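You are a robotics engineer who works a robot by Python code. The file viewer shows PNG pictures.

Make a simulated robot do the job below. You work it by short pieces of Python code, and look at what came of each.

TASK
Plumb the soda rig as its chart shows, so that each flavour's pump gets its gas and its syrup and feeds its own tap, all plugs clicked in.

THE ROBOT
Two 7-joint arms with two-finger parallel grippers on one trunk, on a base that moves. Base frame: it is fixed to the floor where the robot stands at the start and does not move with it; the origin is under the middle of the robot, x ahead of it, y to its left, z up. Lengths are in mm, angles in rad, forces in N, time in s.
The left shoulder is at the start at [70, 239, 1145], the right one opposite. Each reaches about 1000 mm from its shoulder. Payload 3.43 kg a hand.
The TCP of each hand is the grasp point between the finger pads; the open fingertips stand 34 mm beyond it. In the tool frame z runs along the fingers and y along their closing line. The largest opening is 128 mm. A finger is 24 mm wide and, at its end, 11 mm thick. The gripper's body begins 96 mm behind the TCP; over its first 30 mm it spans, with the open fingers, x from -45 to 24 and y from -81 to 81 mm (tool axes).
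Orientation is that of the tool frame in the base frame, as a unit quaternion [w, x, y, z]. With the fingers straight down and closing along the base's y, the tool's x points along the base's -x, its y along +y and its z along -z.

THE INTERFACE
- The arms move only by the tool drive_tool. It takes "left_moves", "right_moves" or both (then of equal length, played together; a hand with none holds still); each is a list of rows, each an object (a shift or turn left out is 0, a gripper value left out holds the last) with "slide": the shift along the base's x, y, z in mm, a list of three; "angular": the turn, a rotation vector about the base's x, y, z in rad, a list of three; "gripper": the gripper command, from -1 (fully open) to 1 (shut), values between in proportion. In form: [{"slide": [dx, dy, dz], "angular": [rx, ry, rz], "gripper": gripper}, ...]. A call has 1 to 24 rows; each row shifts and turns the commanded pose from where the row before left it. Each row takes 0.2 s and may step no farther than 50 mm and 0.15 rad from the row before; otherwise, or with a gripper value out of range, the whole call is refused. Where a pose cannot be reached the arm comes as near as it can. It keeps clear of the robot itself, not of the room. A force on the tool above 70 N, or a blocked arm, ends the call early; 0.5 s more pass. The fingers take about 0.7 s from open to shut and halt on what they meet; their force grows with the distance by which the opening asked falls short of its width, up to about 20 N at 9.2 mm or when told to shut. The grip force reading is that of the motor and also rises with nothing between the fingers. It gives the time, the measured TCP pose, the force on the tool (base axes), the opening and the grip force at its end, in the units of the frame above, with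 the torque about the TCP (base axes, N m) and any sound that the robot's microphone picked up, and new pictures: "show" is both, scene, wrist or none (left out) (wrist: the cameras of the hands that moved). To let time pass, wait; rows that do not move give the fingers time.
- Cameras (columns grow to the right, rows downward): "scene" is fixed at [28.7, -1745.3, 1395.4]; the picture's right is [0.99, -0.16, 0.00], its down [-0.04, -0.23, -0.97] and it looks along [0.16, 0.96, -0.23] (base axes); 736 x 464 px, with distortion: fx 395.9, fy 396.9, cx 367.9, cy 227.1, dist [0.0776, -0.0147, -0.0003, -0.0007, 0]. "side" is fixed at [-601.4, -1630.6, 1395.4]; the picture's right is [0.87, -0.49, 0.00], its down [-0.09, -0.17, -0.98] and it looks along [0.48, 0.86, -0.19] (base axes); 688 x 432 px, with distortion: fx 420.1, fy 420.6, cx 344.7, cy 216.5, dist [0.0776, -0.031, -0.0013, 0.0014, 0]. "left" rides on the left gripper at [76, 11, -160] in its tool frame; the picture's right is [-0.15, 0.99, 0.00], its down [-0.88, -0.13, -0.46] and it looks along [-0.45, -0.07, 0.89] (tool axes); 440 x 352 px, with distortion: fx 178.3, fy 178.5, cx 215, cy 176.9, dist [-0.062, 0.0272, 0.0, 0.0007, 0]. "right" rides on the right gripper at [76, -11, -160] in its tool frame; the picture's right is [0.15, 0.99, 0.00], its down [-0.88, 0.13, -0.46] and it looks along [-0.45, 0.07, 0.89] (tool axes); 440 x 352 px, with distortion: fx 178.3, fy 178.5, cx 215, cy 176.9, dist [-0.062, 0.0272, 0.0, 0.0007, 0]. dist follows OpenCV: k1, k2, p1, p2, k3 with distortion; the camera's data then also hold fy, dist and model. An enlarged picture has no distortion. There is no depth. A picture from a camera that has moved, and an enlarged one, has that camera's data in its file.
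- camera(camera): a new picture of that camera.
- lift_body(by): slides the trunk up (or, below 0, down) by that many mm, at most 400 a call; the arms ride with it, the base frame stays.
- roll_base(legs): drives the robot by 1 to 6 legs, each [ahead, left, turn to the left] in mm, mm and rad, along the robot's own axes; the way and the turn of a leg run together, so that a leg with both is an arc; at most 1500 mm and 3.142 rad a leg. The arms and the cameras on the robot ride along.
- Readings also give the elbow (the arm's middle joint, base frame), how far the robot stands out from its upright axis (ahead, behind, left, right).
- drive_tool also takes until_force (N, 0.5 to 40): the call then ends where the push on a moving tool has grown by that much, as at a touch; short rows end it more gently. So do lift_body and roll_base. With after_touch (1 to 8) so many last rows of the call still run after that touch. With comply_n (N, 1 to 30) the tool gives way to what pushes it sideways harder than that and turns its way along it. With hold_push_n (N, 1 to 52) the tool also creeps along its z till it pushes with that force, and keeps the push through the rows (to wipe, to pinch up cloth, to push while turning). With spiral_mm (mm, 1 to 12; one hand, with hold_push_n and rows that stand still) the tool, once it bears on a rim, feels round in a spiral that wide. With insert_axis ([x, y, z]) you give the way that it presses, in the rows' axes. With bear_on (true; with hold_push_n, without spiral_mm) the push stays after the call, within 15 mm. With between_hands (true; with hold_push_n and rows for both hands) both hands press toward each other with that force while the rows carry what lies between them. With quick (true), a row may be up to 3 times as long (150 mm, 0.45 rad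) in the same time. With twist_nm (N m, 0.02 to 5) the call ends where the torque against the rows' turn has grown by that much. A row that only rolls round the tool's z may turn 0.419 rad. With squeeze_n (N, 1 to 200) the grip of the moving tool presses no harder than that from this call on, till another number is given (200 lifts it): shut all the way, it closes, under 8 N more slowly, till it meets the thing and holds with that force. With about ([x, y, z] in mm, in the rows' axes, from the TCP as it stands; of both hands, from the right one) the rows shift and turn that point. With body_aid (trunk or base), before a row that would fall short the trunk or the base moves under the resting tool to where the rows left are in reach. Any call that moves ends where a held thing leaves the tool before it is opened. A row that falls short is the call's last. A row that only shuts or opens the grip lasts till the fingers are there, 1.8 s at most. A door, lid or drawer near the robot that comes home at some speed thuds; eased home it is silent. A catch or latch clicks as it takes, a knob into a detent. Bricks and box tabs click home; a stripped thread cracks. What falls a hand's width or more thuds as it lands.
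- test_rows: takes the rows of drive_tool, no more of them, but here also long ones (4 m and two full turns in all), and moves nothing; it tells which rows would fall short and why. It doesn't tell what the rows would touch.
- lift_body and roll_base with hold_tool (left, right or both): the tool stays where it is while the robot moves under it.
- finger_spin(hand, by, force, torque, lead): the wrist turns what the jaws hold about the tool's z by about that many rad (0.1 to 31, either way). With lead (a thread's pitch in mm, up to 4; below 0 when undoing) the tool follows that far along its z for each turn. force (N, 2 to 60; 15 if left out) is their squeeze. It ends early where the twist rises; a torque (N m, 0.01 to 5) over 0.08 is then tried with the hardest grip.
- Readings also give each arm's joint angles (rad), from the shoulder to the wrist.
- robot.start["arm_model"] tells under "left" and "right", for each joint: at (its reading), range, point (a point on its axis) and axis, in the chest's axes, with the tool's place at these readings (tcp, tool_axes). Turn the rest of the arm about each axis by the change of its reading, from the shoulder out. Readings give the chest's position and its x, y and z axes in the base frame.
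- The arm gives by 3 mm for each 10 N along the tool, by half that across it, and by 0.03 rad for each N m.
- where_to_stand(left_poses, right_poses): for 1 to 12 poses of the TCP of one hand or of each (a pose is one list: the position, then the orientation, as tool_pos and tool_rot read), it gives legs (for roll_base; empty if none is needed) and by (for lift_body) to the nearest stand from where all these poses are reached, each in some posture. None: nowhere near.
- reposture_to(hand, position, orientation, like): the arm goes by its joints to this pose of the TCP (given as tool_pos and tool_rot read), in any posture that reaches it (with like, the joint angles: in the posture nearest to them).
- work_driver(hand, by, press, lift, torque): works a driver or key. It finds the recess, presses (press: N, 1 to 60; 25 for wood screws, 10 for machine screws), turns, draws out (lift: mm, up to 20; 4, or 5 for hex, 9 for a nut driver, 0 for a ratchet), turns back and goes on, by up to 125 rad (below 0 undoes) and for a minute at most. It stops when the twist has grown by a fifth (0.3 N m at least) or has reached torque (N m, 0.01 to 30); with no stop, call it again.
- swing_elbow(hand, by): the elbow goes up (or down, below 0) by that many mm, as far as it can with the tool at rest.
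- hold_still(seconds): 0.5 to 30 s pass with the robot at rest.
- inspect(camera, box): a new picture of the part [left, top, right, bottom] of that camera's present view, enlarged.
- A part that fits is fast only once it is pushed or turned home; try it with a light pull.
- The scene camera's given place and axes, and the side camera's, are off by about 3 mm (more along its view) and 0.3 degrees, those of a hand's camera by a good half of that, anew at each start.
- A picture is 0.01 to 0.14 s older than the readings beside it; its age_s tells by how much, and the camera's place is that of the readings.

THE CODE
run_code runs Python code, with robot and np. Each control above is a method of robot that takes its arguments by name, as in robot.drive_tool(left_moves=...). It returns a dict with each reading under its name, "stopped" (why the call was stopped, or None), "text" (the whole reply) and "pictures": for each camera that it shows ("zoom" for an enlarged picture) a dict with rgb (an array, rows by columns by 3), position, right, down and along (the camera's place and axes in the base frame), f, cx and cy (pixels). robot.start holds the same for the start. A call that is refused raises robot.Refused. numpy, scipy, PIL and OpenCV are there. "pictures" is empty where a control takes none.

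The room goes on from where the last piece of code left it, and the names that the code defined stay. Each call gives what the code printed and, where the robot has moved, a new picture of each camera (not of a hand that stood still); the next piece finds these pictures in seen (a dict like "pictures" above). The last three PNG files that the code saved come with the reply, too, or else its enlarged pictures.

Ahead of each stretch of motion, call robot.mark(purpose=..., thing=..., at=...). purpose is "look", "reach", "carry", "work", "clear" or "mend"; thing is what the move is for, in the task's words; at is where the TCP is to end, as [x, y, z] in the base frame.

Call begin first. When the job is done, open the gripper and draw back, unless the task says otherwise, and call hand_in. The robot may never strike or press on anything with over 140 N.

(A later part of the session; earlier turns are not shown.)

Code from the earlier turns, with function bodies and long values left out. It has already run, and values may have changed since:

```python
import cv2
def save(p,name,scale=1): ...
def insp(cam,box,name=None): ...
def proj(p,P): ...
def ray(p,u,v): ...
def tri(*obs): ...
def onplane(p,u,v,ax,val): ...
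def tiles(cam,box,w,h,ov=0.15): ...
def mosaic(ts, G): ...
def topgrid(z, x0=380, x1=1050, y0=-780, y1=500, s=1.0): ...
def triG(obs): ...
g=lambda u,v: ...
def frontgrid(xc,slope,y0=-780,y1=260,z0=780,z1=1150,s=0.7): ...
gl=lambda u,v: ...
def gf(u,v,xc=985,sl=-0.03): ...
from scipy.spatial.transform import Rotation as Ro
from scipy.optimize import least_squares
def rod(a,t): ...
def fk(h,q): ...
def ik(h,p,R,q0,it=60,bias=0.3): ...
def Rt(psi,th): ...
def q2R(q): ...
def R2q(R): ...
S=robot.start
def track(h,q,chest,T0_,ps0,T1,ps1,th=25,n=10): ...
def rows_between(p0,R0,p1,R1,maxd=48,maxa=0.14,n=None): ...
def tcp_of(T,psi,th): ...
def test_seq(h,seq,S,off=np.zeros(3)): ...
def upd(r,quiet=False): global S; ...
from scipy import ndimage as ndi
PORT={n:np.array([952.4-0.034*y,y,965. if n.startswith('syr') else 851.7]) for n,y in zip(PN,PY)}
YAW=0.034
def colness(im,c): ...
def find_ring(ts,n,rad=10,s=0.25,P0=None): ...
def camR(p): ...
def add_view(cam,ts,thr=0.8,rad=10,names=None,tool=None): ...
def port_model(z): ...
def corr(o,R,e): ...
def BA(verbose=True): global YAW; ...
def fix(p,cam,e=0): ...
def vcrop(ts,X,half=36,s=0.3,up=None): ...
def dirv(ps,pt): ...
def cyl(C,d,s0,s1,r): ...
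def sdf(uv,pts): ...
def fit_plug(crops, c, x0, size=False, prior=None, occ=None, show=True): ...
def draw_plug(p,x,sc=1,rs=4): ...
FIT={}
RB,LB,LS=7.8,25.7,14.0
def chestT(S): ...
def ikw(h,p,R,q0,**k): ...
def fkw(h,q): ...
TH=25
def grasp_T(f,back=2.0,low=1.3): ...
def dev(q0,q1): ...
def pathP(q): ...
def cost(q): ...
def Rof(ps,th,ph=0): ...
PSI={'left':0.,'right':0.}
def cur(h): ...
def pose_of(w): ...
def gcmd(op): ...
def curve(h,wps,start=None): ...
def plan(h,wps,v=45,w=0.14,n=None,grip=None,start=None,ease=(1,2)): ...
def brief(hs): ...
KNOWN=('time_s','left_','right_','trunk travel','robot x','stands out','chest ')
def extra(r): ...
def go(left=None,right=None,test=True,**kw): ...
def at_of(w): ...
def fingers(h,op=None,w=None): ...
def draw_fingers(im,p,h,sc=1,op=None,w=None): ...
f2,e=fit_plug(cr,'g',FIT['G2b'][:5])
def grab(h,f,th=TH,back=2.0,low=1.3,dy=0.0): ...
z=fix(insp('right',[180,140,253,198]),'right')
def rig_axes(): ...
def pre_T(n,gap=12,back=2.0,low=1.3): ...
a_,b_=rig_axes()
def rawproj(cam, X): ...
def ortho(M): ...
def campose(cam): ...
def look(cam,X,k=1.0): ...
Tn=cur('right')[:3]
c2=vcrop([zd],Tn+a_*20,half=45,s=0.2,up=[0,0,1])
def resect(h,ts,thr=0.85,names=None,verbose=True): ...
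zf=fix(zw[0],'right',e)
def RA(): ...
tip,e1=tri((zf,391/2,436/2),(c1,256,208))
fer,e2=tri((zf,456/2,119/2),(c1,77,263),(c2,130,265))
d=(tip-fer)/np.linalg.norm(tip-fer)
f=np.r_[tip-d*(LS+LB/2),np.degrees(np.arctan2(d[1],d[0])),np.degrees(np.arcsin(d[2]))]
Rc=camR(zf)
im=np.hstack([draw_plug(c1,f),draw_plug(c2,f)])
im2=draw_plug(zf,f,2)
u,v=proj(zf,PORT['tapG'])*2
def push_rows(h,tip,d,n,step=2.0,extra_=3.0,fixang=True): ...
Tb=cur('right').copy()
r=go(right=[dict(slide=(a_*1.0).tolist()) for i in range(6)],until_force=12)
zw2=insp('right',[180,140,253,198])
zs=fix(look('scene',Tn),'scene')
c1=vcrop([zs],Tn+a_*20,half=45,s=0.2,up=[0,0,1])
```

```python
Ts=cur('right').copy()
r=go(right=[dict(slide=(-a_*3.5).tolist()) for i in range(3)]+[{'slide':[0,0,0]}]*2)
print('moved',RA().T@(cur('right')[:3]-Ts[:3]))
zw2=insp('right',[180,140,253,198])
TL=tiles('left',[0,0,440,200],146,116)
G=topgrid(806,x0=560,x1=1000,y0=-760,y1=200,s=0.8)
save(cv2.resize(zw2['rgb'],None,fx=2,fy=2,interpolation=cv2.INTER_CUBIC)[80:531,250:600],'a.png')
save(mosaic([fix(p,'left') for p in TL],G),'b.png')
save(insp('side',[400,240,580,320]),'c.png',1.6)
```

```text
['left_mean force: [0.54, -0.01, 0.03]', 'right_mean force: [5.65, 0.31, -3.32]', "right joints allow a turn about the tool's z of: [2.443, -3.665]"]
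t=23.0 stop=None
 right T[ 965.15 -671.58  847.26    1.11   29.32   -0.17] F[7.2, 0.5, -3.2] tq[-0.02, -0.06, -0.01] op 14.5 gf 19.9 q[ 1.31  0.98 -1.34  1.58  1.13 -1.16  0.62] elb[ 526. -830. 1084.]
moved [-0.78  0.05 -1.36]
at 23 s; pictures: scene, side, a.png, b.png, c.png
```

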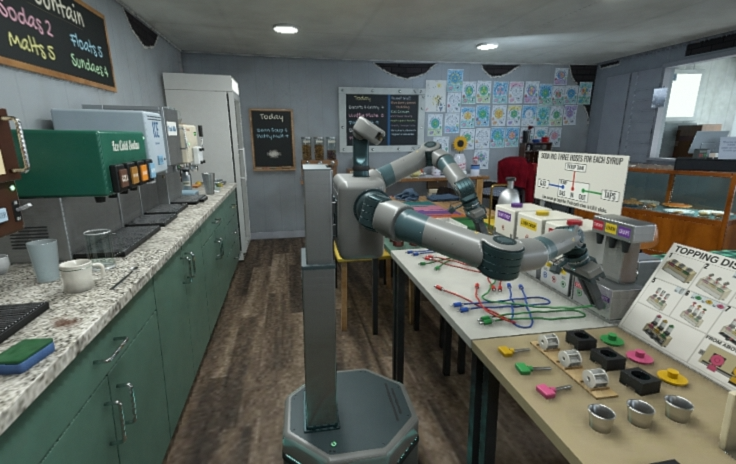

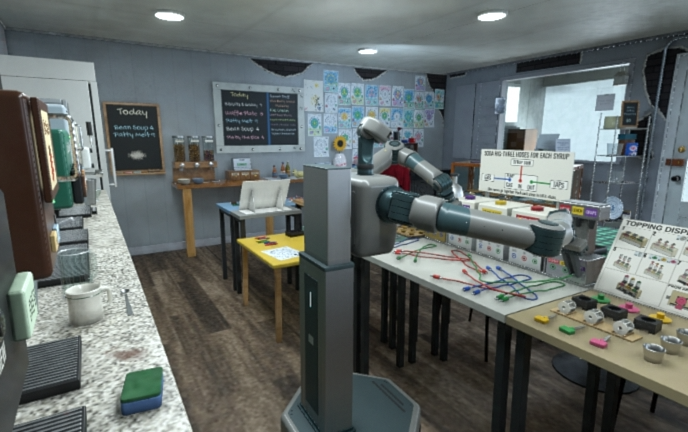

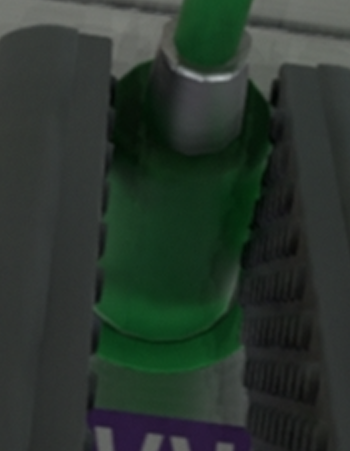

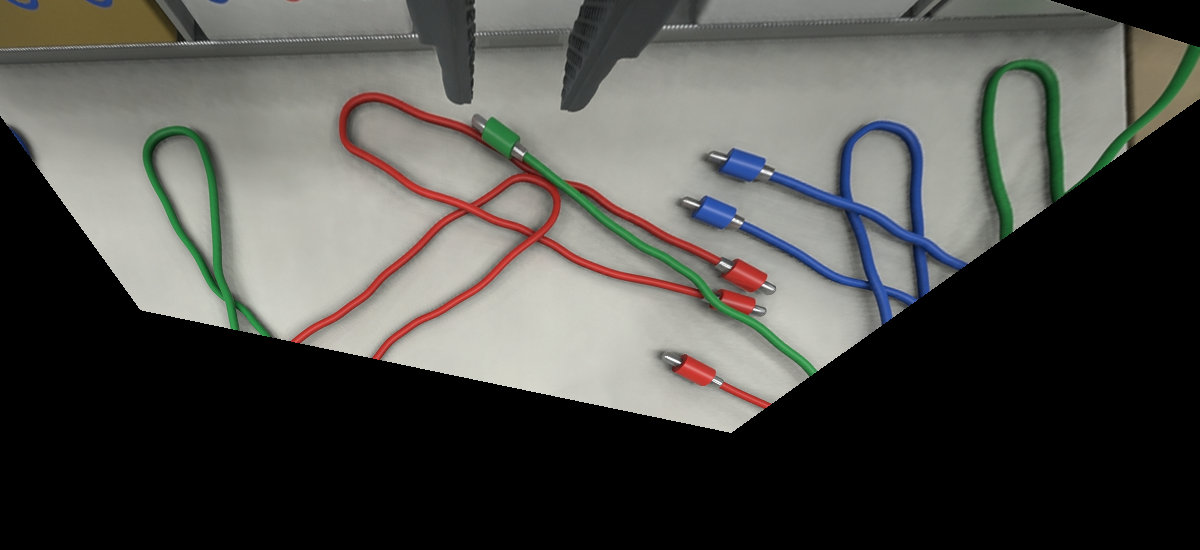

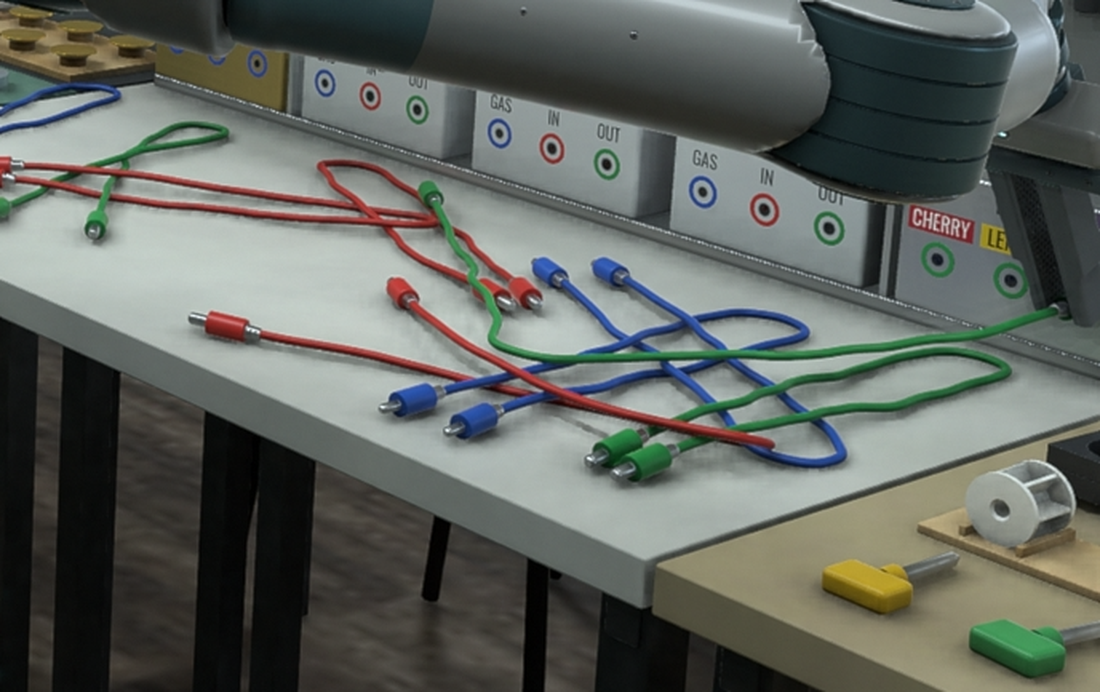

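```python
def measure(c,X,ps,cams=('left','scene','side'),prior=None,pt=0,name='a.png',es=None,occ=None):
    X=np.array(X,float);cr=[]
    for cam in cams:
        zz=fix(look(cam,X),cam,0 if es is None else es.get(cam,0))
        cr.append(vcrop([zz],X,half=42,s=0.25,up=[0,0,1] if cam in('scene','side') else [1,0,0]))
    f,e=fit_plug(cr,c,[*X,ps,pt],prior=prior)
    print('fit',f[:5],round(e,2));save(np.hstack([draw_plug(p,f) for p in cr]),name);measure.cr=cr
    return f
T4=tiles('left',[170,150,400,208],73,58);add_view('left',T4,rad=6);BA(False);a_,b_=rig_axes();YD=np.degrees(YAW)
fa=measure('g',[886,-201,811],49)
```

```text
left {'gasL': 0.82, 'Cgas': 0.97, 'Cin': 0.97, 'Cout': 0.97, 'Ggas': 0.95, 'Gin': 0.97}
fit [ 884.08 -200.17  813.29   51.62   -4.52] 0.38
at 23 s; pictures: a.png
```

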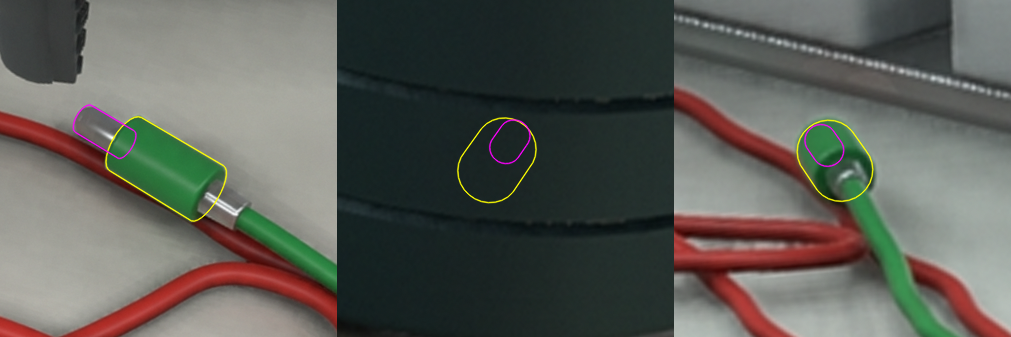

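```python
Z=lambda n:[{'slide':[0,0,0]} for i in range(n)]
def unwrap(h,ps,near=None): 
    near=PSI[h] if near is None else near;return ps+360*round((near-ps)/360)
def release(h,wps,op=36,**k):
    w=cur(h);R=Rof(*w[3:6]);up=w.copy();up[:3]+=-R[:,2]*70-a_*15
    return [dict(slide=[0,0,0],gripper=gcmd(op)),dict(slide=[0,0,0])]+plan(h,[up]+wps,**k)
def reach(h,f,via=(),th=TH,back=2.0,low=1.3,ps=None,stop=0,app=70,**k):
    ps=unwrap(h,f[3]) if ps is None else ps
    Tg=grasp_T(f,back,low);R=Rt(ps,th);reach.at=at_of([*Tg,ps,th])
    return plan(h,list(via)+[[*(Tg-(stop+app)*R[:,2]),ps,th],[*(Tg-(stop+app*0.4)*R[:,2]),ps,th],[*(Tg-stop*R[:,2]),ps,th]],**k)
lr=reach('left',fa,low=1.0,ease=(1,3),v=40)+Z(1)+[{'gripper':1.0}]
rr=release('right',[[860,-640,950,30,25],[770,-600,950,90,25]],n=len(lr)-2,ease=(1,1))
print(len(lr),len(rr))
lr=Z(len(rr)-len(lr))+lr
robot.mark(purpose='reach',thing='other plug of the green hose',at=reach.at)
r=go(left=lr,right=rr)
zl0=fix(insp('left',[180,140,253,198]),'left')
save(draw_fingers(draw_plug(zl0,fa,2),zl0,'left',2),'a.png')
```

```text
13 16
["left joints allow a turn about the tool's z of: [2.094, -3.84]", "right joints allow a turn about the tool's z of: [4.014, -2.094]"]
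t=27.8 stop=None
 left T[ 881.32 -202.63  811.38   51.29   25.39   -0.01] F[0.5, -0.2, 0.3] tq[0.0, -0.01, 0.01] op 14.5 gf 20.0 q[ 1.76  0.07 -2.1   1.5  -1.68  1.37 -0.81] elb[ 699.   -7. 1209.]
 right T[ 767.58 -599.78  954.06   89.76   24.91   -0.03] F[0.0, 0.2, -0.1] tq[-0.02, 0.02, 0.01] op 35.4 gf 0.0 q[ 1.39  1.15 -1.17  1.76  1.89 -1.55 -0.94] elb[ 471. -866. 1120.]
at 28 s; pictures: scene, right, left, side, a.png
```

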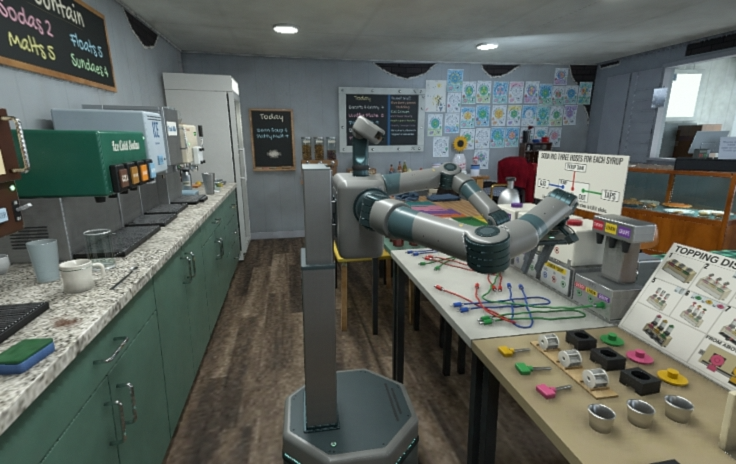

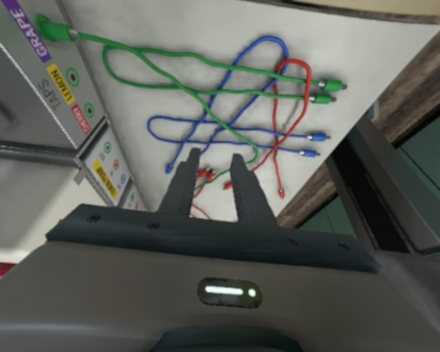

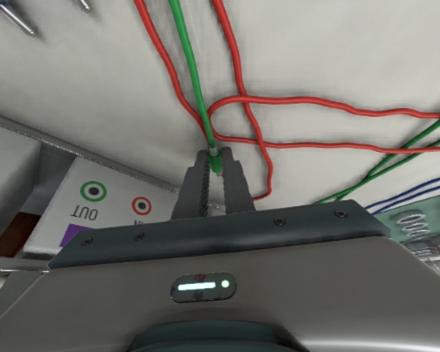

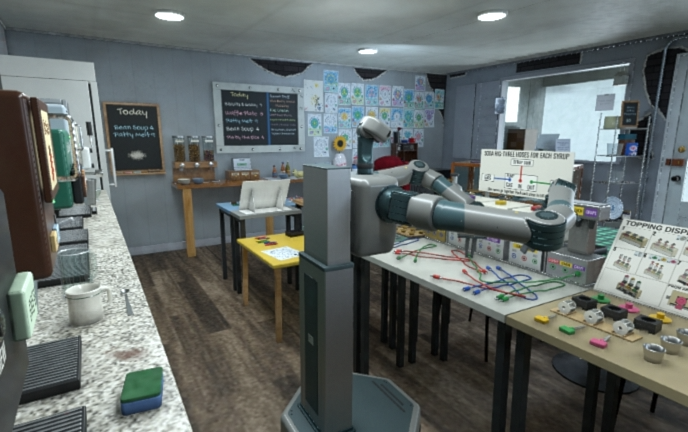

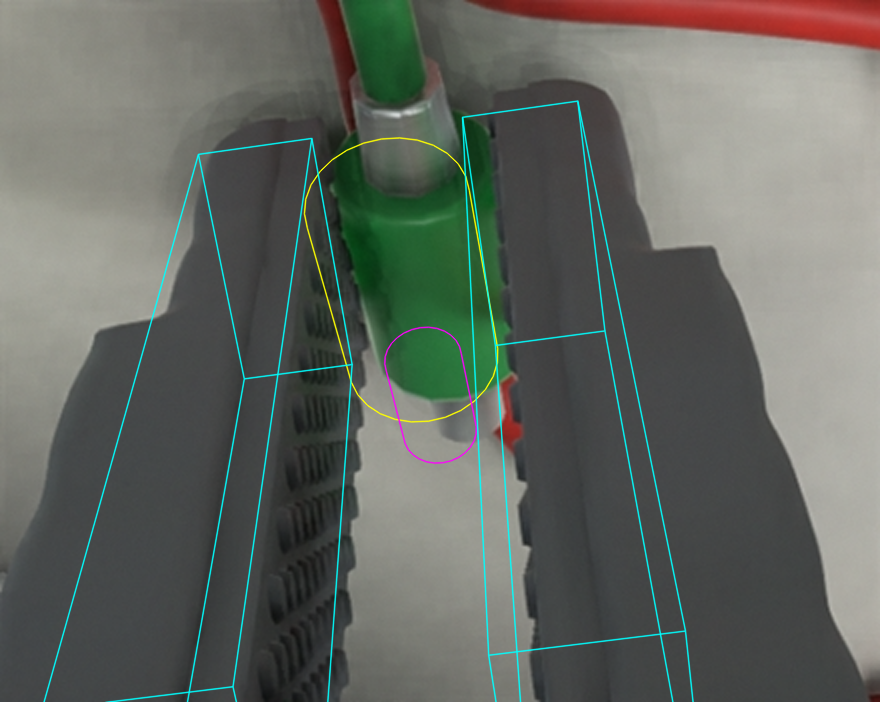

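```python
RF,LF=4.4,10.0
def edge_pts(x,o):
    C=x[:3];d=dirv(x[3],x[4]);v=o-C;w=v-d*(v@d);w/=np.linalg.norm(w);u=np.cross(d,w);out=[]
    def arc(s,r,angs,sg,grp):
        for t in np.radians(angs):
            n=np.cos(t)*w+np.sin(t)*u;tt=-np.sin(t)*w+np.cos(t)*u;P=C+s*d+r*n;out.append((P,P+0.2*tt,P+0.5*n,sg,grp))
    arc(13,7.95,np.linspace(-42,42,15),-1,0)          # front top edge, colour inside
    arc(-13,RF,np.linspace(-60,60,13),+1,1)           # ferrule root, colour outside
    arc(-13,7.95,np.r_[np.linspace(-142,-128,4),np.linspace(128,142,4)],-1,2)
    for sg in (-1,1):
        for s in np.linspace(-17.5,-14,5):
            P=C+s*d+sg*RF*u;out.append((P,P+0.2*d,P+0.5*sg*u,+1,3))
    return out
def fit_hand(p,c,x0,sig,lat=None,it=(1.6,1.0,0.6,0.5)):
    f=ndi.gaussian_filter(colness(p['rgb'],c),0.8);x=np.array(x0[:5],float);o=p['position']
    # coarse shift search across the view
    def score(x):
        E=edge_pts(x,o);P=proj(p,[e[0] for e in E]);N=proj(p,[e[2] for e in E])-P;N/=np.linalg.norm(N,axis=1)[:,None];sg=np.array([e[3] for e in E])
        g=lambda q:ndi.map_coordinates(f,[q[:,1],q[:,0]],order=1,mode='nearest')
        return (sg*(g(P+2.5*N)-g(P-2.5*N))).clip(-.05,.12).sum()
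    k=np.arange(-5,5.1,0.5);best=max(((score(np.r_[x[:3]+i*p['right']+j*p['down'],x[3:]]),i,j) for i in k for j in k));x[:3]+=best[1]*p['right']+best[2]*p['down']
    for rng in it:
        E=edge_pts(x,o);P=proj(p,[e[0] for e in E]);Tn_=proj(p,[e[1] for e in E])-P;Tn_/=np.linalg.norm(Tn_,axis=1)[:,None]
        N=np.c_[-Tn_[:,1],Tn_[:,0]];N*=np.sign(((proj(p,[e[2] for e in E])-P)*N).sum(1))[:,None]
        s=p['f']/np.linalg.norm(x[:3]-o);ks=np.arange(-rng*s,rng*s,0.25);tg=[];wt=[]
        for i,e in enumerate(E):
            q=P[i]+ks[:,None]*N[i];g=e[3]*np.gradient(ndi.map_coordinates(f,[q[:,1],q[:,0]],order=3,mode='nearest'))*4
            j=np.argmax(g);tg.append(P[i]+ks[j]*N[i]);wt.append(np.clip(g[j]/0.02,0,1)*(0<j<len(ks)-1))
        tg=np.array(tg);wt=np.array(wt)
        def res(v):
            Q=proj(p,[e[0] for e in edge_pts(v,o)]);r=[((Q-tg)*N).sum(1)*wt/1.5,(v-np.array(x0[:5]))/np.array(sig)]
            if lat is not None: r.append([(np.dot(v[:3]-o,lat[0])-lat[1])/0.3,np.dot(dirv(v[3],v[4]),lat[0])/0.006])
            return np.concatenate(r)
        so=least_squares(lambda dv:res(x+dv-1),np.ones(5),loss='soft_l1',diff_step=0.01);x=x+so.x-1
    fit_hand.tg=tg[wt>0.3];fit_hand.rms=np.sqrt(np.mean(so.fun[:len(E)]**2))*1.5
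    return x
def show_hand(p,x,sc=2,port=None):
    im=draw_plug(p,x,sc)
    for q in fit_hand.tg: cv2.circle(im,tuple(((q+.5)*sc).astype(int).tolist()),1,(255,255,255),-1)
    if port: u,v=(proj(p,PORT[port])+.5)*sc;cv2.drawMarker(im,(int(u),int(v)),(0,255,255),cv2.MARKER_CROSS,12)
    return im[30*sc:281*sc,125*sc:305*sc]
ims=[]
for sig in ([10,10,0.3,2,1],[10,10,10,5,10]):
    x=fit_hand(zf,'g',f,sig);print('right',x,f[:5],fit_hand.rms)
ims.append(show_hand(zf,x))
for sig in ([10,10,10,5,10],[10,10,0.3,2,1]):
    x=fit_hand(zl0,'g',fa,sig);print('left',x,fa[:5],fit_hand.rms)
ims.append(show_hand(zl0,x));save(np.hstack(ims),'a.png')
```

```text
right [ 942.88 -670.57  846.72    0.89   -1.08] [ 943.65 -670.96  846.83    2.73   -0.78] 0.8364778786234979
right [ 950.44 -670.01  840.99    0.05    1.66] [ 943.65 -670.96  846.83    2.73   -0.78] 0.7758028750205512
left [ 882.63 -197.16  808.8    53.17    0.44] [ 884.08 -200.17  813.29   51.62   -4.52] 0.7651760264249419
left [ 878.97 -201.11  813.36   52.89   -1.86] [ 884.08 -200.17  813.29   51.62   -4.52] 0.6364695384475498
at 28 s; pictures: a.png
```

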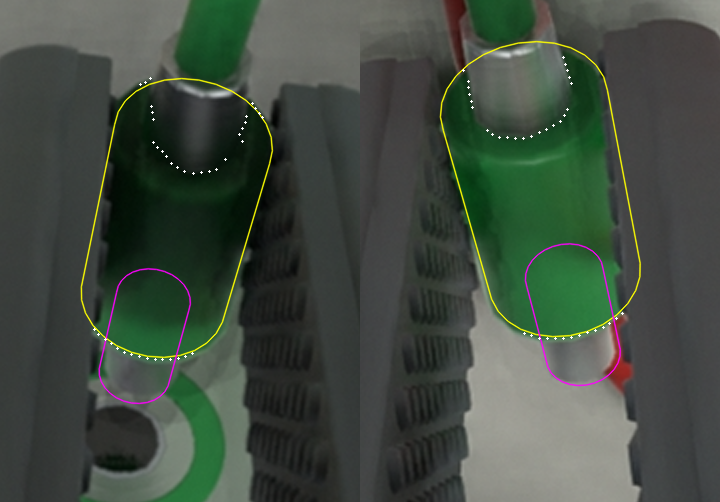

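```python
HELD={}
def to_cam(p,x): R=camR(p);return R.T@(x[:3]-p['position']),R.T@dirv(x[3],x[4])
def from_cam(p,cd):
    R=camR(p);C=p['position']+R@cd[0];d=R@cd[1];return np.r_[C,np.degrees(np.arctan2(d[1],d[0])),np.degrees(np.arcsin(d[2]))]
x=fit_hand(zl0,'g',fa,[10,10,0.1,3,10]);print(x,to_cam(zl0,x));HELD['left']=to_cam(zl0,x);xl=x
x=fit_hand(zf,'g',f,[10,10,0.1,3,10]);print(x,to_cam(zf,x))
def pre_pose(h,x,n,gap=12):
    # x: plug pose now; gives the hand waypoint that sets it level before port n
    w=cur(h);th=w[4]-x[4];R0=Rof(*w[3:6]);R1=Rof(YD,th)
    off=R0.T@(x[:3]-w[:3]);off[1]=0
    return np.r_[PORT[n]-a_*(gap+LS+13)-R1@off,YD,th]
wp=pre_pose('left',xl,'Gout');w0=cur('left');print(wp)
lr=plan('left',[[w0[0]-10,w0[1]-10,900,45,25],[830,-280,915,10,26],[*(wp[:3]-a_*50+[0,0,8]),*wp[3:]],wp],v=40)
fb=FIT['B3a'].copy();fb[2]-=0.7
rr=reach('right',fb,ps=179,stop=70,app=40,via=[[680,-560,950,135,25]])
n=max(len(lr),len(rr));print(len(lr),len(rr))
robot.mark(purpose='carry',thing='green hose plug to the grape pump OUT',at=at_of(wp))
r=go(left=lr,right=rr)
def align(h,c,n,name='a.png',fixed=('scene','side'),extra_boxes=None):
    boxes=[[180,140,253,198]]+([[240,160,313,218],[315,170,388,228],[100,165,173,223]] if extra_boxes is None else extra_boxes)
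    zw=[insp(h,b) for b in boxes];e=resect(h,zw);zf=fix(zw[0],h,e)
    x0=from_cam(zf,HELD[h]);v=x0[:3]-zf['position']
    x=fit_hand(zf,c,x0,[10,10,0.2,3,3])
    d=dirv(x[3],x[4]);tip=x[:3]+d*(13+LS);A=RA()
    print('carried',A.T@(x0[:3]+dirv(*x0[3:5])*27-PORT[n]),x0[3:5],'| refit tip',A.T@(tip-PORT[n]),x[3:5],'rms',round(fit_hand.rms,2))
    ims=[show_hand(zf,x,port=n)];cs=[]
    for cam in fixed:
        cc=vcrop([fix(look(cam,x[:3]),cam)],x[:3]+a_*8,half=37.6,s=0.15,up=[0,0,1]);cs.append(cc)
        im=draw_plug(cc,x);u,v=proj(cc,PORT[n]);cv2.drawMarker(im,(int(u+.5),int(v+.5)),(0,255,255),cv2.MARKER_CROSS,10)
        ims.append(np.pad(im,((0,502-im.shape[0]),(0,0),(0,0))))
    save(np.hstack(ims),name);align.zf=zf;align.cs=cs;align.x=x;align.tip=tip;align.d=d
    return x
x=align('left','g','Gout')
```

```text
[ 879.03 -201.04  813.29   52.91   -1.66] (array([  1.19, -18.76, 207.37]), array([0.16, 0.57, 0.8 ]))
[ 942.7  -670.61  846.82    0.8    -0.94] (array([  0.2 , -16.46, 208.83]), array([-0.14,  0.54,  0.83]))
[ 930.39 -295.19  847.06    1.7    27.05]
11 14
["left joints allow a turn about the tool's z of: [1.396, -5.236]", "right joints allow a turn about the tool's z of: [5.236, -1.222]"]
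t=32.1 stop=None
 left T[ 930.46 -294.49  847.07    2.19   26.48   -0.28] F[-0.5, -0.3, 0.4] tq[-0.01, 0.01, 0.06] op 14.5 gf 19.7 q[ 1.78  0.08 -2.04  1.5  -1.82  1.09 -1.57] elb[ 696.   -5. 1222.]
 right T[ 589.5  -510.22  868.2   178.82   25.07    0.03] F[-0.2, 0.2, -0.1] tq[-0.03, -0.02, 0.02] op 35.4 gf 0.0 q[ 1.38  0.93 -1.41  2.14  1.89 -1.78 -1.86] elb[ 549. -814. 1095.]
resect ['Ggas', 'Gin', 'Lgas', 'Lin'] [ 0.67 -0.24 -0.46] [ 0.22  0.46 -0.22] rms 0.12
carried [-9.36  2.05 -0.91] [ 3.6  -0.45] | refit tip [-9.58  1.65 -0.86] [ 3.35 -0.33] rms 0.74
at 32 s; pictures: scene, right, left, side, a.png
```

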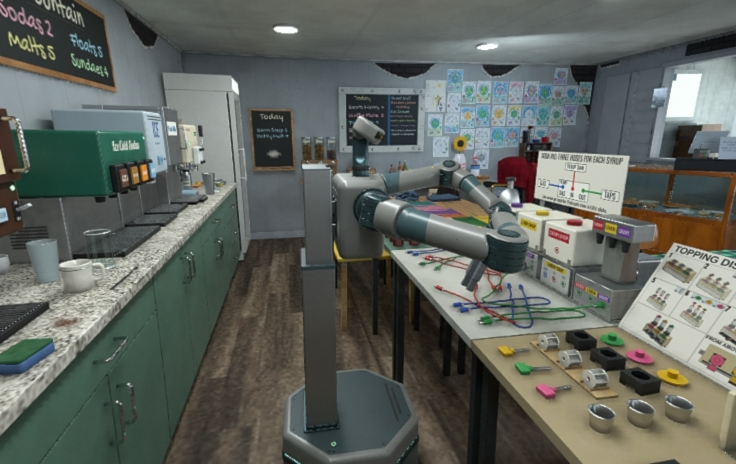

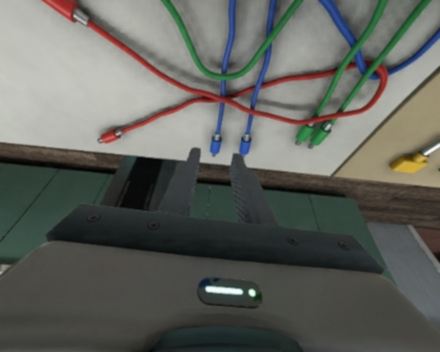

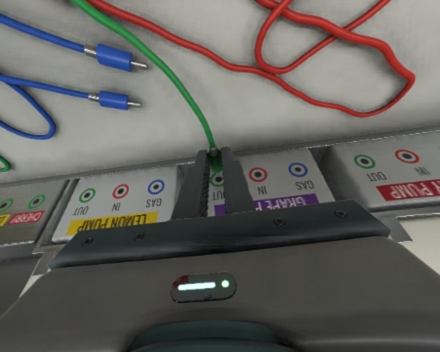

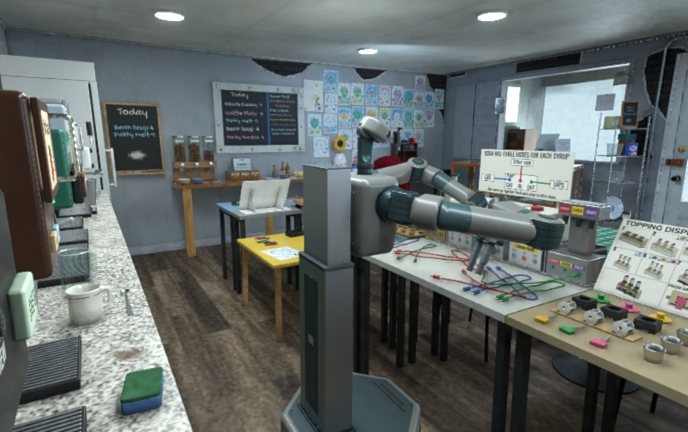

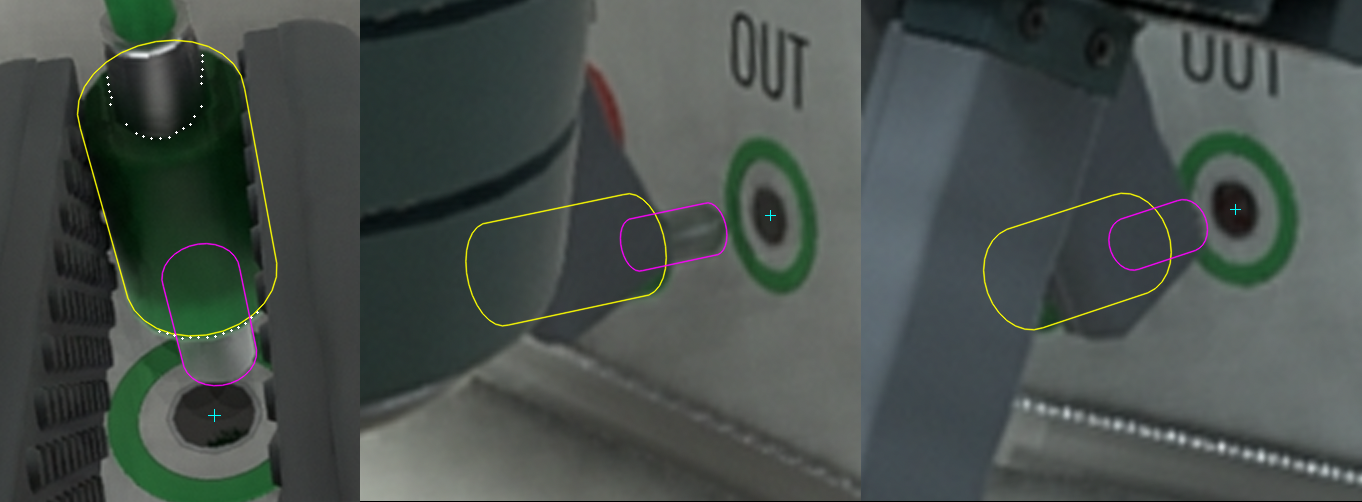

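```python
DONE=[]
def insert(h,n,thing,dz=0.0,dy=0.0,extra_=9.0,lim=26):
    tip=align.tip+np.array([0,0,dz])+b_*dy;Tb=cur(h).copy();need=-(RA().T@(tip-PORT[n]))[0]+LS
    robot.mark(purpose='work',thing=thing,at=(np.array(S[h+'_tool_pos'])+PORT[n]+a_*LS-tip).round(1).tolist())
    r=go(**{h:push_rows(h,tip,align.d,n,step=2.6,extra_=extra_)},until_force=lim)
    print('moved',RA().T@(cur(h)[:3]-Tb[:3]),'need',round(need,1))
    if 'snap' in r['text'] or 'click' in r['text']: pull(h,n)
    save(cv2.resize(insp(h,[180,140,253,198])['rgb'],None,fx=1.5,fy=1.5,interpolation=cv2.INTER_CUBIC)[45:420,185:460],'a.png')
def pull(h,n):
    F=-np.dot(S[h+'_ft_force'],a_);Ts=cur(h).copy();back=0.42*(F+6)
    r=go(**{h:[dict(slide=(-a_*back/3).tolist()) for i in range(3)]+Z(1)})
    mv=RA().T@(cur(h)[:3]-Ts[:3]);Fp=np.dot(S[h+'_ft_force'],a_);print('pull %.1f N, moved'%Fp,mv)
    if Fp>3 and mv[0]>-2.5: DONE.append(n);print('HOLDS',DONE)
KNOWN=KNOWN+('left joints allow','right joints allow')
insert('left','Gout','green plug into the grape pump OUT port',dz=-0.2)
```

```text
['heard: snap']
t=35.2 stop=None
 left T[ 953.74 -294.87  847.71    0.25   25.88   -0.06] F[-16.5, 1.5, -0.6] tq[0.07, 0.46, 0.19] op 14.8 gf 20.6 q[ 1.76  0.07 -2.03  1.39 -1.77  1.07 -1.7 ] elb[ 694.   -9. 1212.]
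moved [23.26 -1.07  0.64] need 23.6
t=36.0 stop=None
 left T[ 953.62 -294.84  847.5     0.5    26.6    -0.12] F[0.2, 2.5, -1.6] tq[0.07, 0.09, 0.16] op 14.5 gf 20.2 q[ 1.77  0.08 -2.04  1.42 -1.8   1.06 -1.66] elb[ 696.   -5. 1215.]
pull 0.3 N, moved [-0.12  0.04 -0.21]
at 36 s; pictures: scene, left, side, a.png
```

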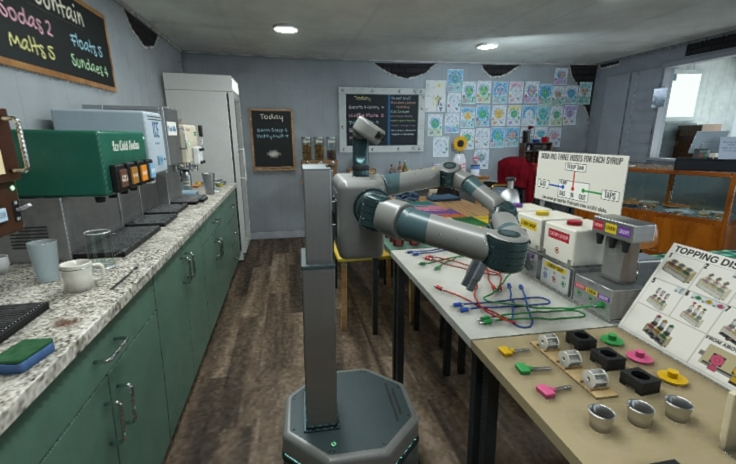

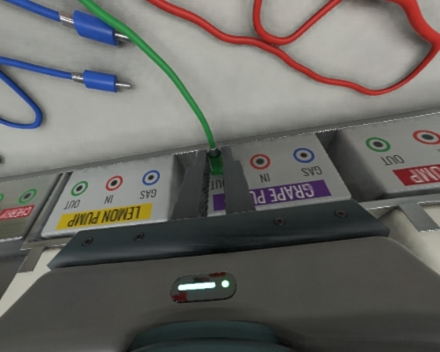

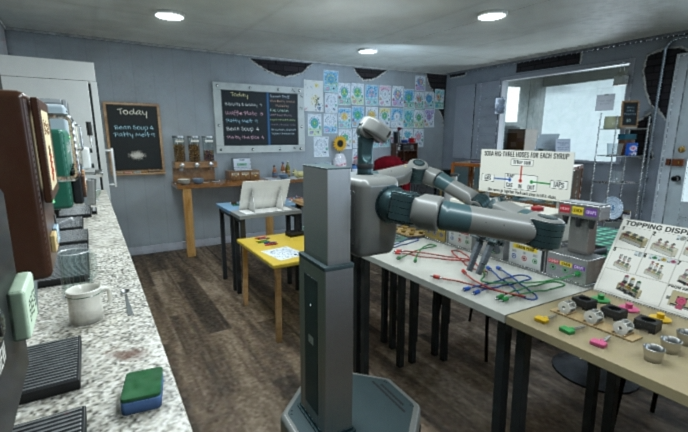

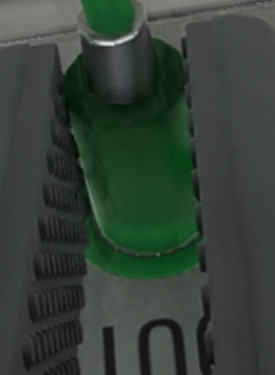

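```python
def pull(h,n,back=12.3):
    Ts=cur(h).copy();m=3 if back>6 else 1
    r=go(**{h:[dict(slide=(-a_*back/m).tolist()) for i in range(m)]+Z(1)})
    mv=RA().T@(cur(h)[:3]-Ts[:3]);Fp=np.dot(S[h+'_ft_force'],a_);print('pull %.1f N, moved'%Fp,mv)
    if Fp>3 and mv[0]>-2.5: DONE.append(n);print('HOLDS',DONE)
DONE.append('tapG')
pull('left','Gout',3.2)
fb=measure('b',FIT['B3a'][:3],179,cams=('right','scene','side'))
def overview(hs,name='b.png',x0=480,x1=1000,y0=-760,y1=260,s=0.85,fixed=None):
    ts=[]
    for h in hs: ts+=[fix(p,h) for p in tiles(h,[0,0,440,200],146,116)]
    save(mosaic(ts,topgrid(806,x0=x0,x1=x1,y0=y0,y1=y1,s=s)),name)
overview(['right'],y1=-100)
```

```text
t=36.6 stop=None
 left T[ 953.53 -294.82  848.06    0.41   27.18   -0.22] F[7.6, 0.9, -2.9] tq[0.03, -0.12, 0.11] op 14.5 gf 20.1 q[ 1.77  0.08 -2.04  1.43 -1.81  1.06 -1.65] elb[ 695.   -6. 1216.]
pull 7.6 N, moved [-0.09  0.02  0.56]
HOLDS ['tapG', 'Gout']
fit [ 558.52 -509.49  807.73  179.03   -2.6 ] 0.18
at 37 s; pictures: scene, side, a.png, b.png
```

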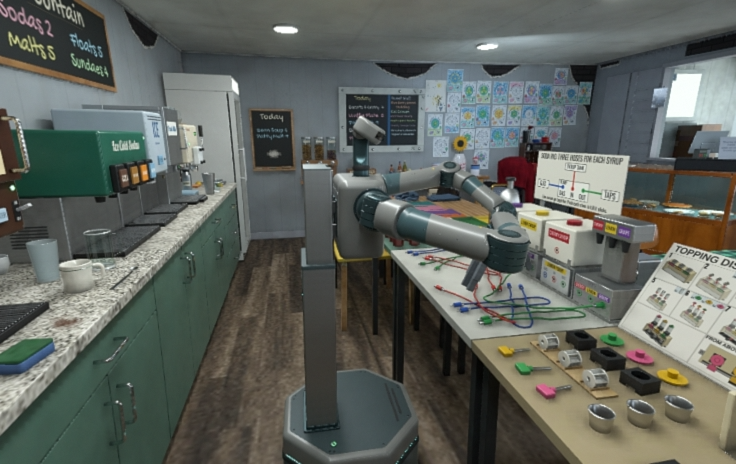

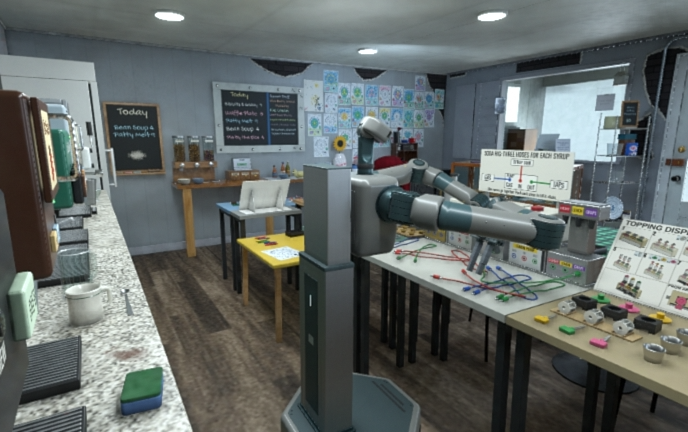

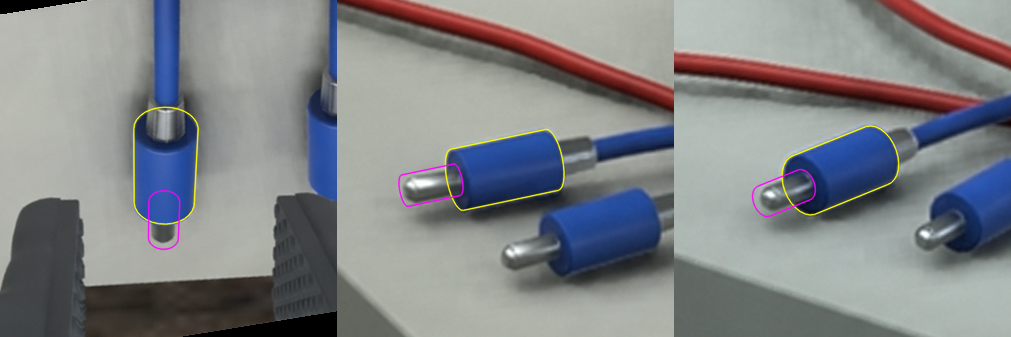

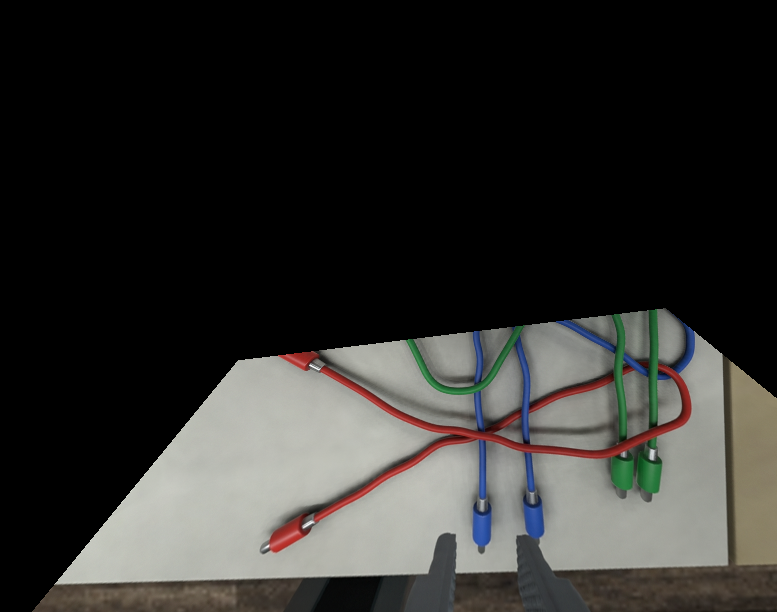

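```python
def held(h,c,f,name='a.png'):
    z=fix(insp(h,[180,140,253,198]),h)
    x=fit_hand(z,c,np.r_[f[:3],cur(h)[3],f[4]],[10,10,0.1,3,6]);HELD[h]=to_cam(z,x);XH[h]=x;ZH[h]=z
    print('held',x,HELD[h][0],'rms',round(fit_hand.rms,2),'vs T',Rof(cur(h)[3],0).T@(x[:3]-cur(h)[:3])*[-1,1,-1]);save(show_hand(z,x),name);return x
XH={};ZH={}
CLOSE=lambda:Z(1)+[{'gripper':1.0}]
rr=reach('right',fb,app=30,v=25,ease=(1,2))+CLOSE()
lr=release('left',[[840,-190,960,35,25],[760,-40,960,90,25]],ease=(1,1))
rr=Z(len(lr)-len(rr))+rr
robot.mark(purpose='reach',thing='blue hose plug',at=reach.at)
r=go(left=lr,right=rr)
held('right','b',fb)
overview(['left'])
save(insp('side',[420,245,600,320]),'c.png',1.6)
```

```text
t=42.0 stop=None
 left T[755.48 -42.28 960.46  89.76  24.91  -0.03] F[-0.3, -0.3, -0.2] tq[0.03, 0.01, 0.01] op 35.4 gf 0.1 q[ 2.09  0.42 -2.1   1.9  -1.31  1.57 -0.27] elb[ 630.  137. 1332.]
 right T[ 560.73 -510.25  804.74  179.29   24.82    0.04] F[-0.1, 0.6, 1.7] tq[0.02, 0.03, 0.02] op 14.6 gf 19.9 q[ 1.25  0.95 -1.46  2.21  1.75 -1.69 -1.86] elb[ 532. -821. 1063.]
held [ 558.94 -511.54  807.73  179.31   -3.64] [  0.28 -16.11 206.74] rms 1.01 vs T [1.77 1.32 2.99]
at 42 s; pictures: scene, right, left, side, a.png, b.png, c.png
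```

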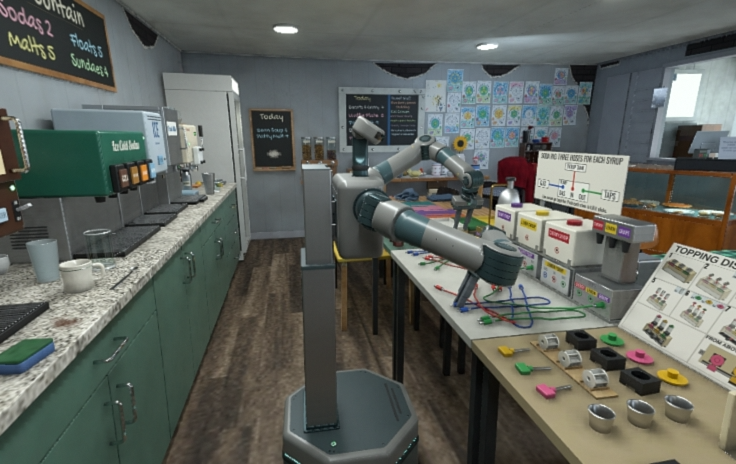

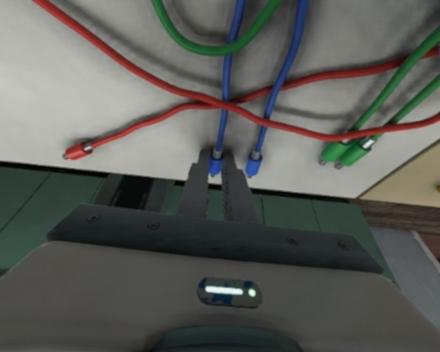

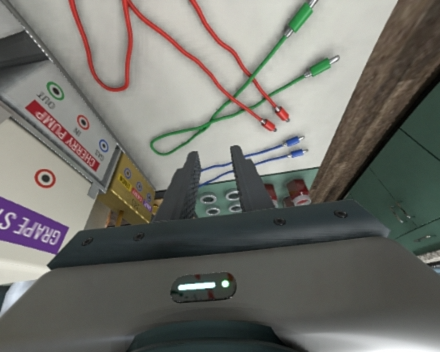

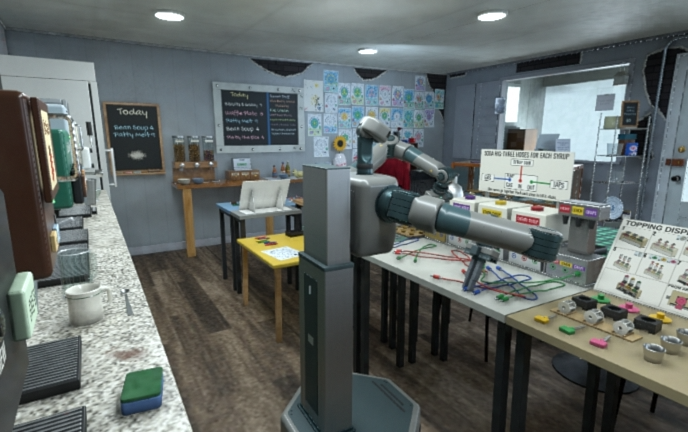

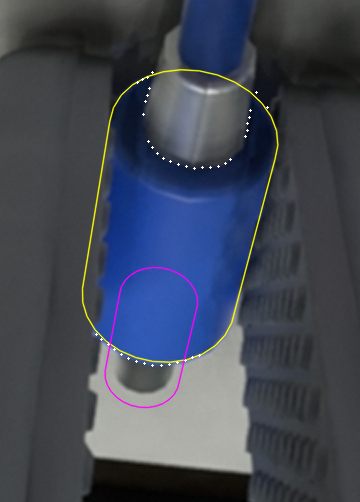

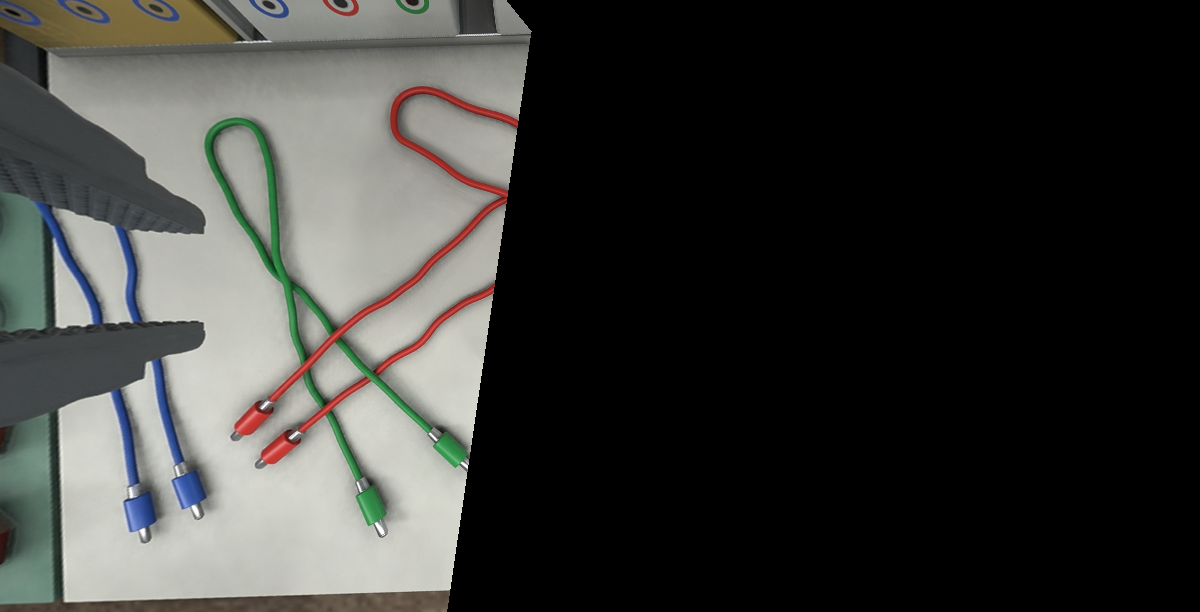

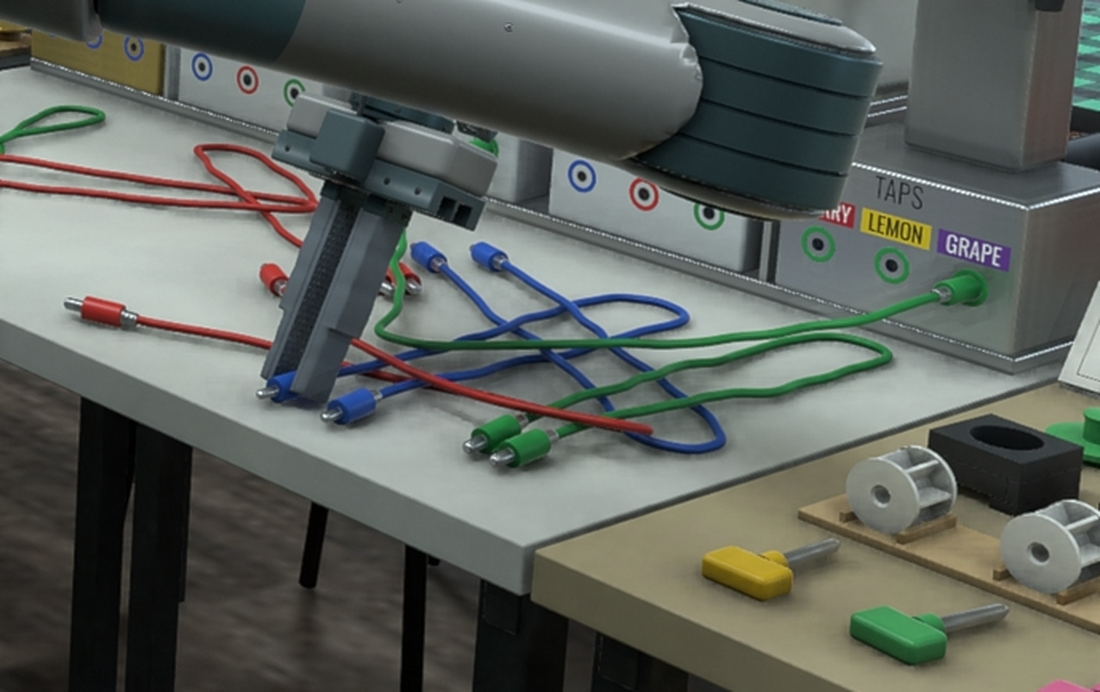

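```python
LSC={'b':12.0,'g':14.0,'r':14.0}
LS=LSC['b']
wp=pre_pose('right',XH['right'],'Ggas');w0=cur('right');print(wp)
rr=plan('right',[[555,-500,880,165,25],[590,-330,905,112,26],[760,-215,900,50,27],[*(wp[:3]-a_*50+[0,0,8]),8,wp[4]],wp],v=45,w=0.148,ease=(1,1))
fg=FIT['G1a'].copy();fg[2]-=0.7
lr=reach('left',fg,ps=210,stop=80,app=40,via=[[660,-10,960,150,25]])
print(len(rr),len(lr))
robot.mark(purpose='carry',thing='blue hose plug to the grape pump GAS',at=at_of(wp))
r=go(left=lr,right=rr)
x=align('right','b','Ggas')
```

```text
[ 927.45 -191.22  845.91    1.7    28.46]
23 18
t=47.7 stop=None
 left T[605.93 -37.59 880.42 210.29  25.14   0.02] F[0.0, 0.3, 0.0] tq[-0.01, 0.02, 0.0] op 35.4 gf 0.0 q[ 1.99  0.87 -2.18  2.14 -1.01  1.17  1.53] elb[ 553.  295. 1244.]
 right T[ 927.45 -191.2   846.09    1.64   28.38    0.06] F[0.3, -1.0, -0.5] tq[0.0, -0.02, 0.01] op 14.5 gf 19.7 q[ 1.4   0.14 -1.48  1.52  0.91 -1.51  1.33] elb[ 696. -517. 1071.]
resect ['Cgas', 'Cout'] [ 0.9  -0.11  0.53] [ 0.23 -0.1  -0.07] rms 0.46
carried [-10.73   1.59  -0.93] [ 1.8 -0.2] | refit tip [-13.5    1.63  -1.11] [ 1.88 -0.61] rms 0.65
at 48 s; pictures: scene, right, left, side, a.png
```

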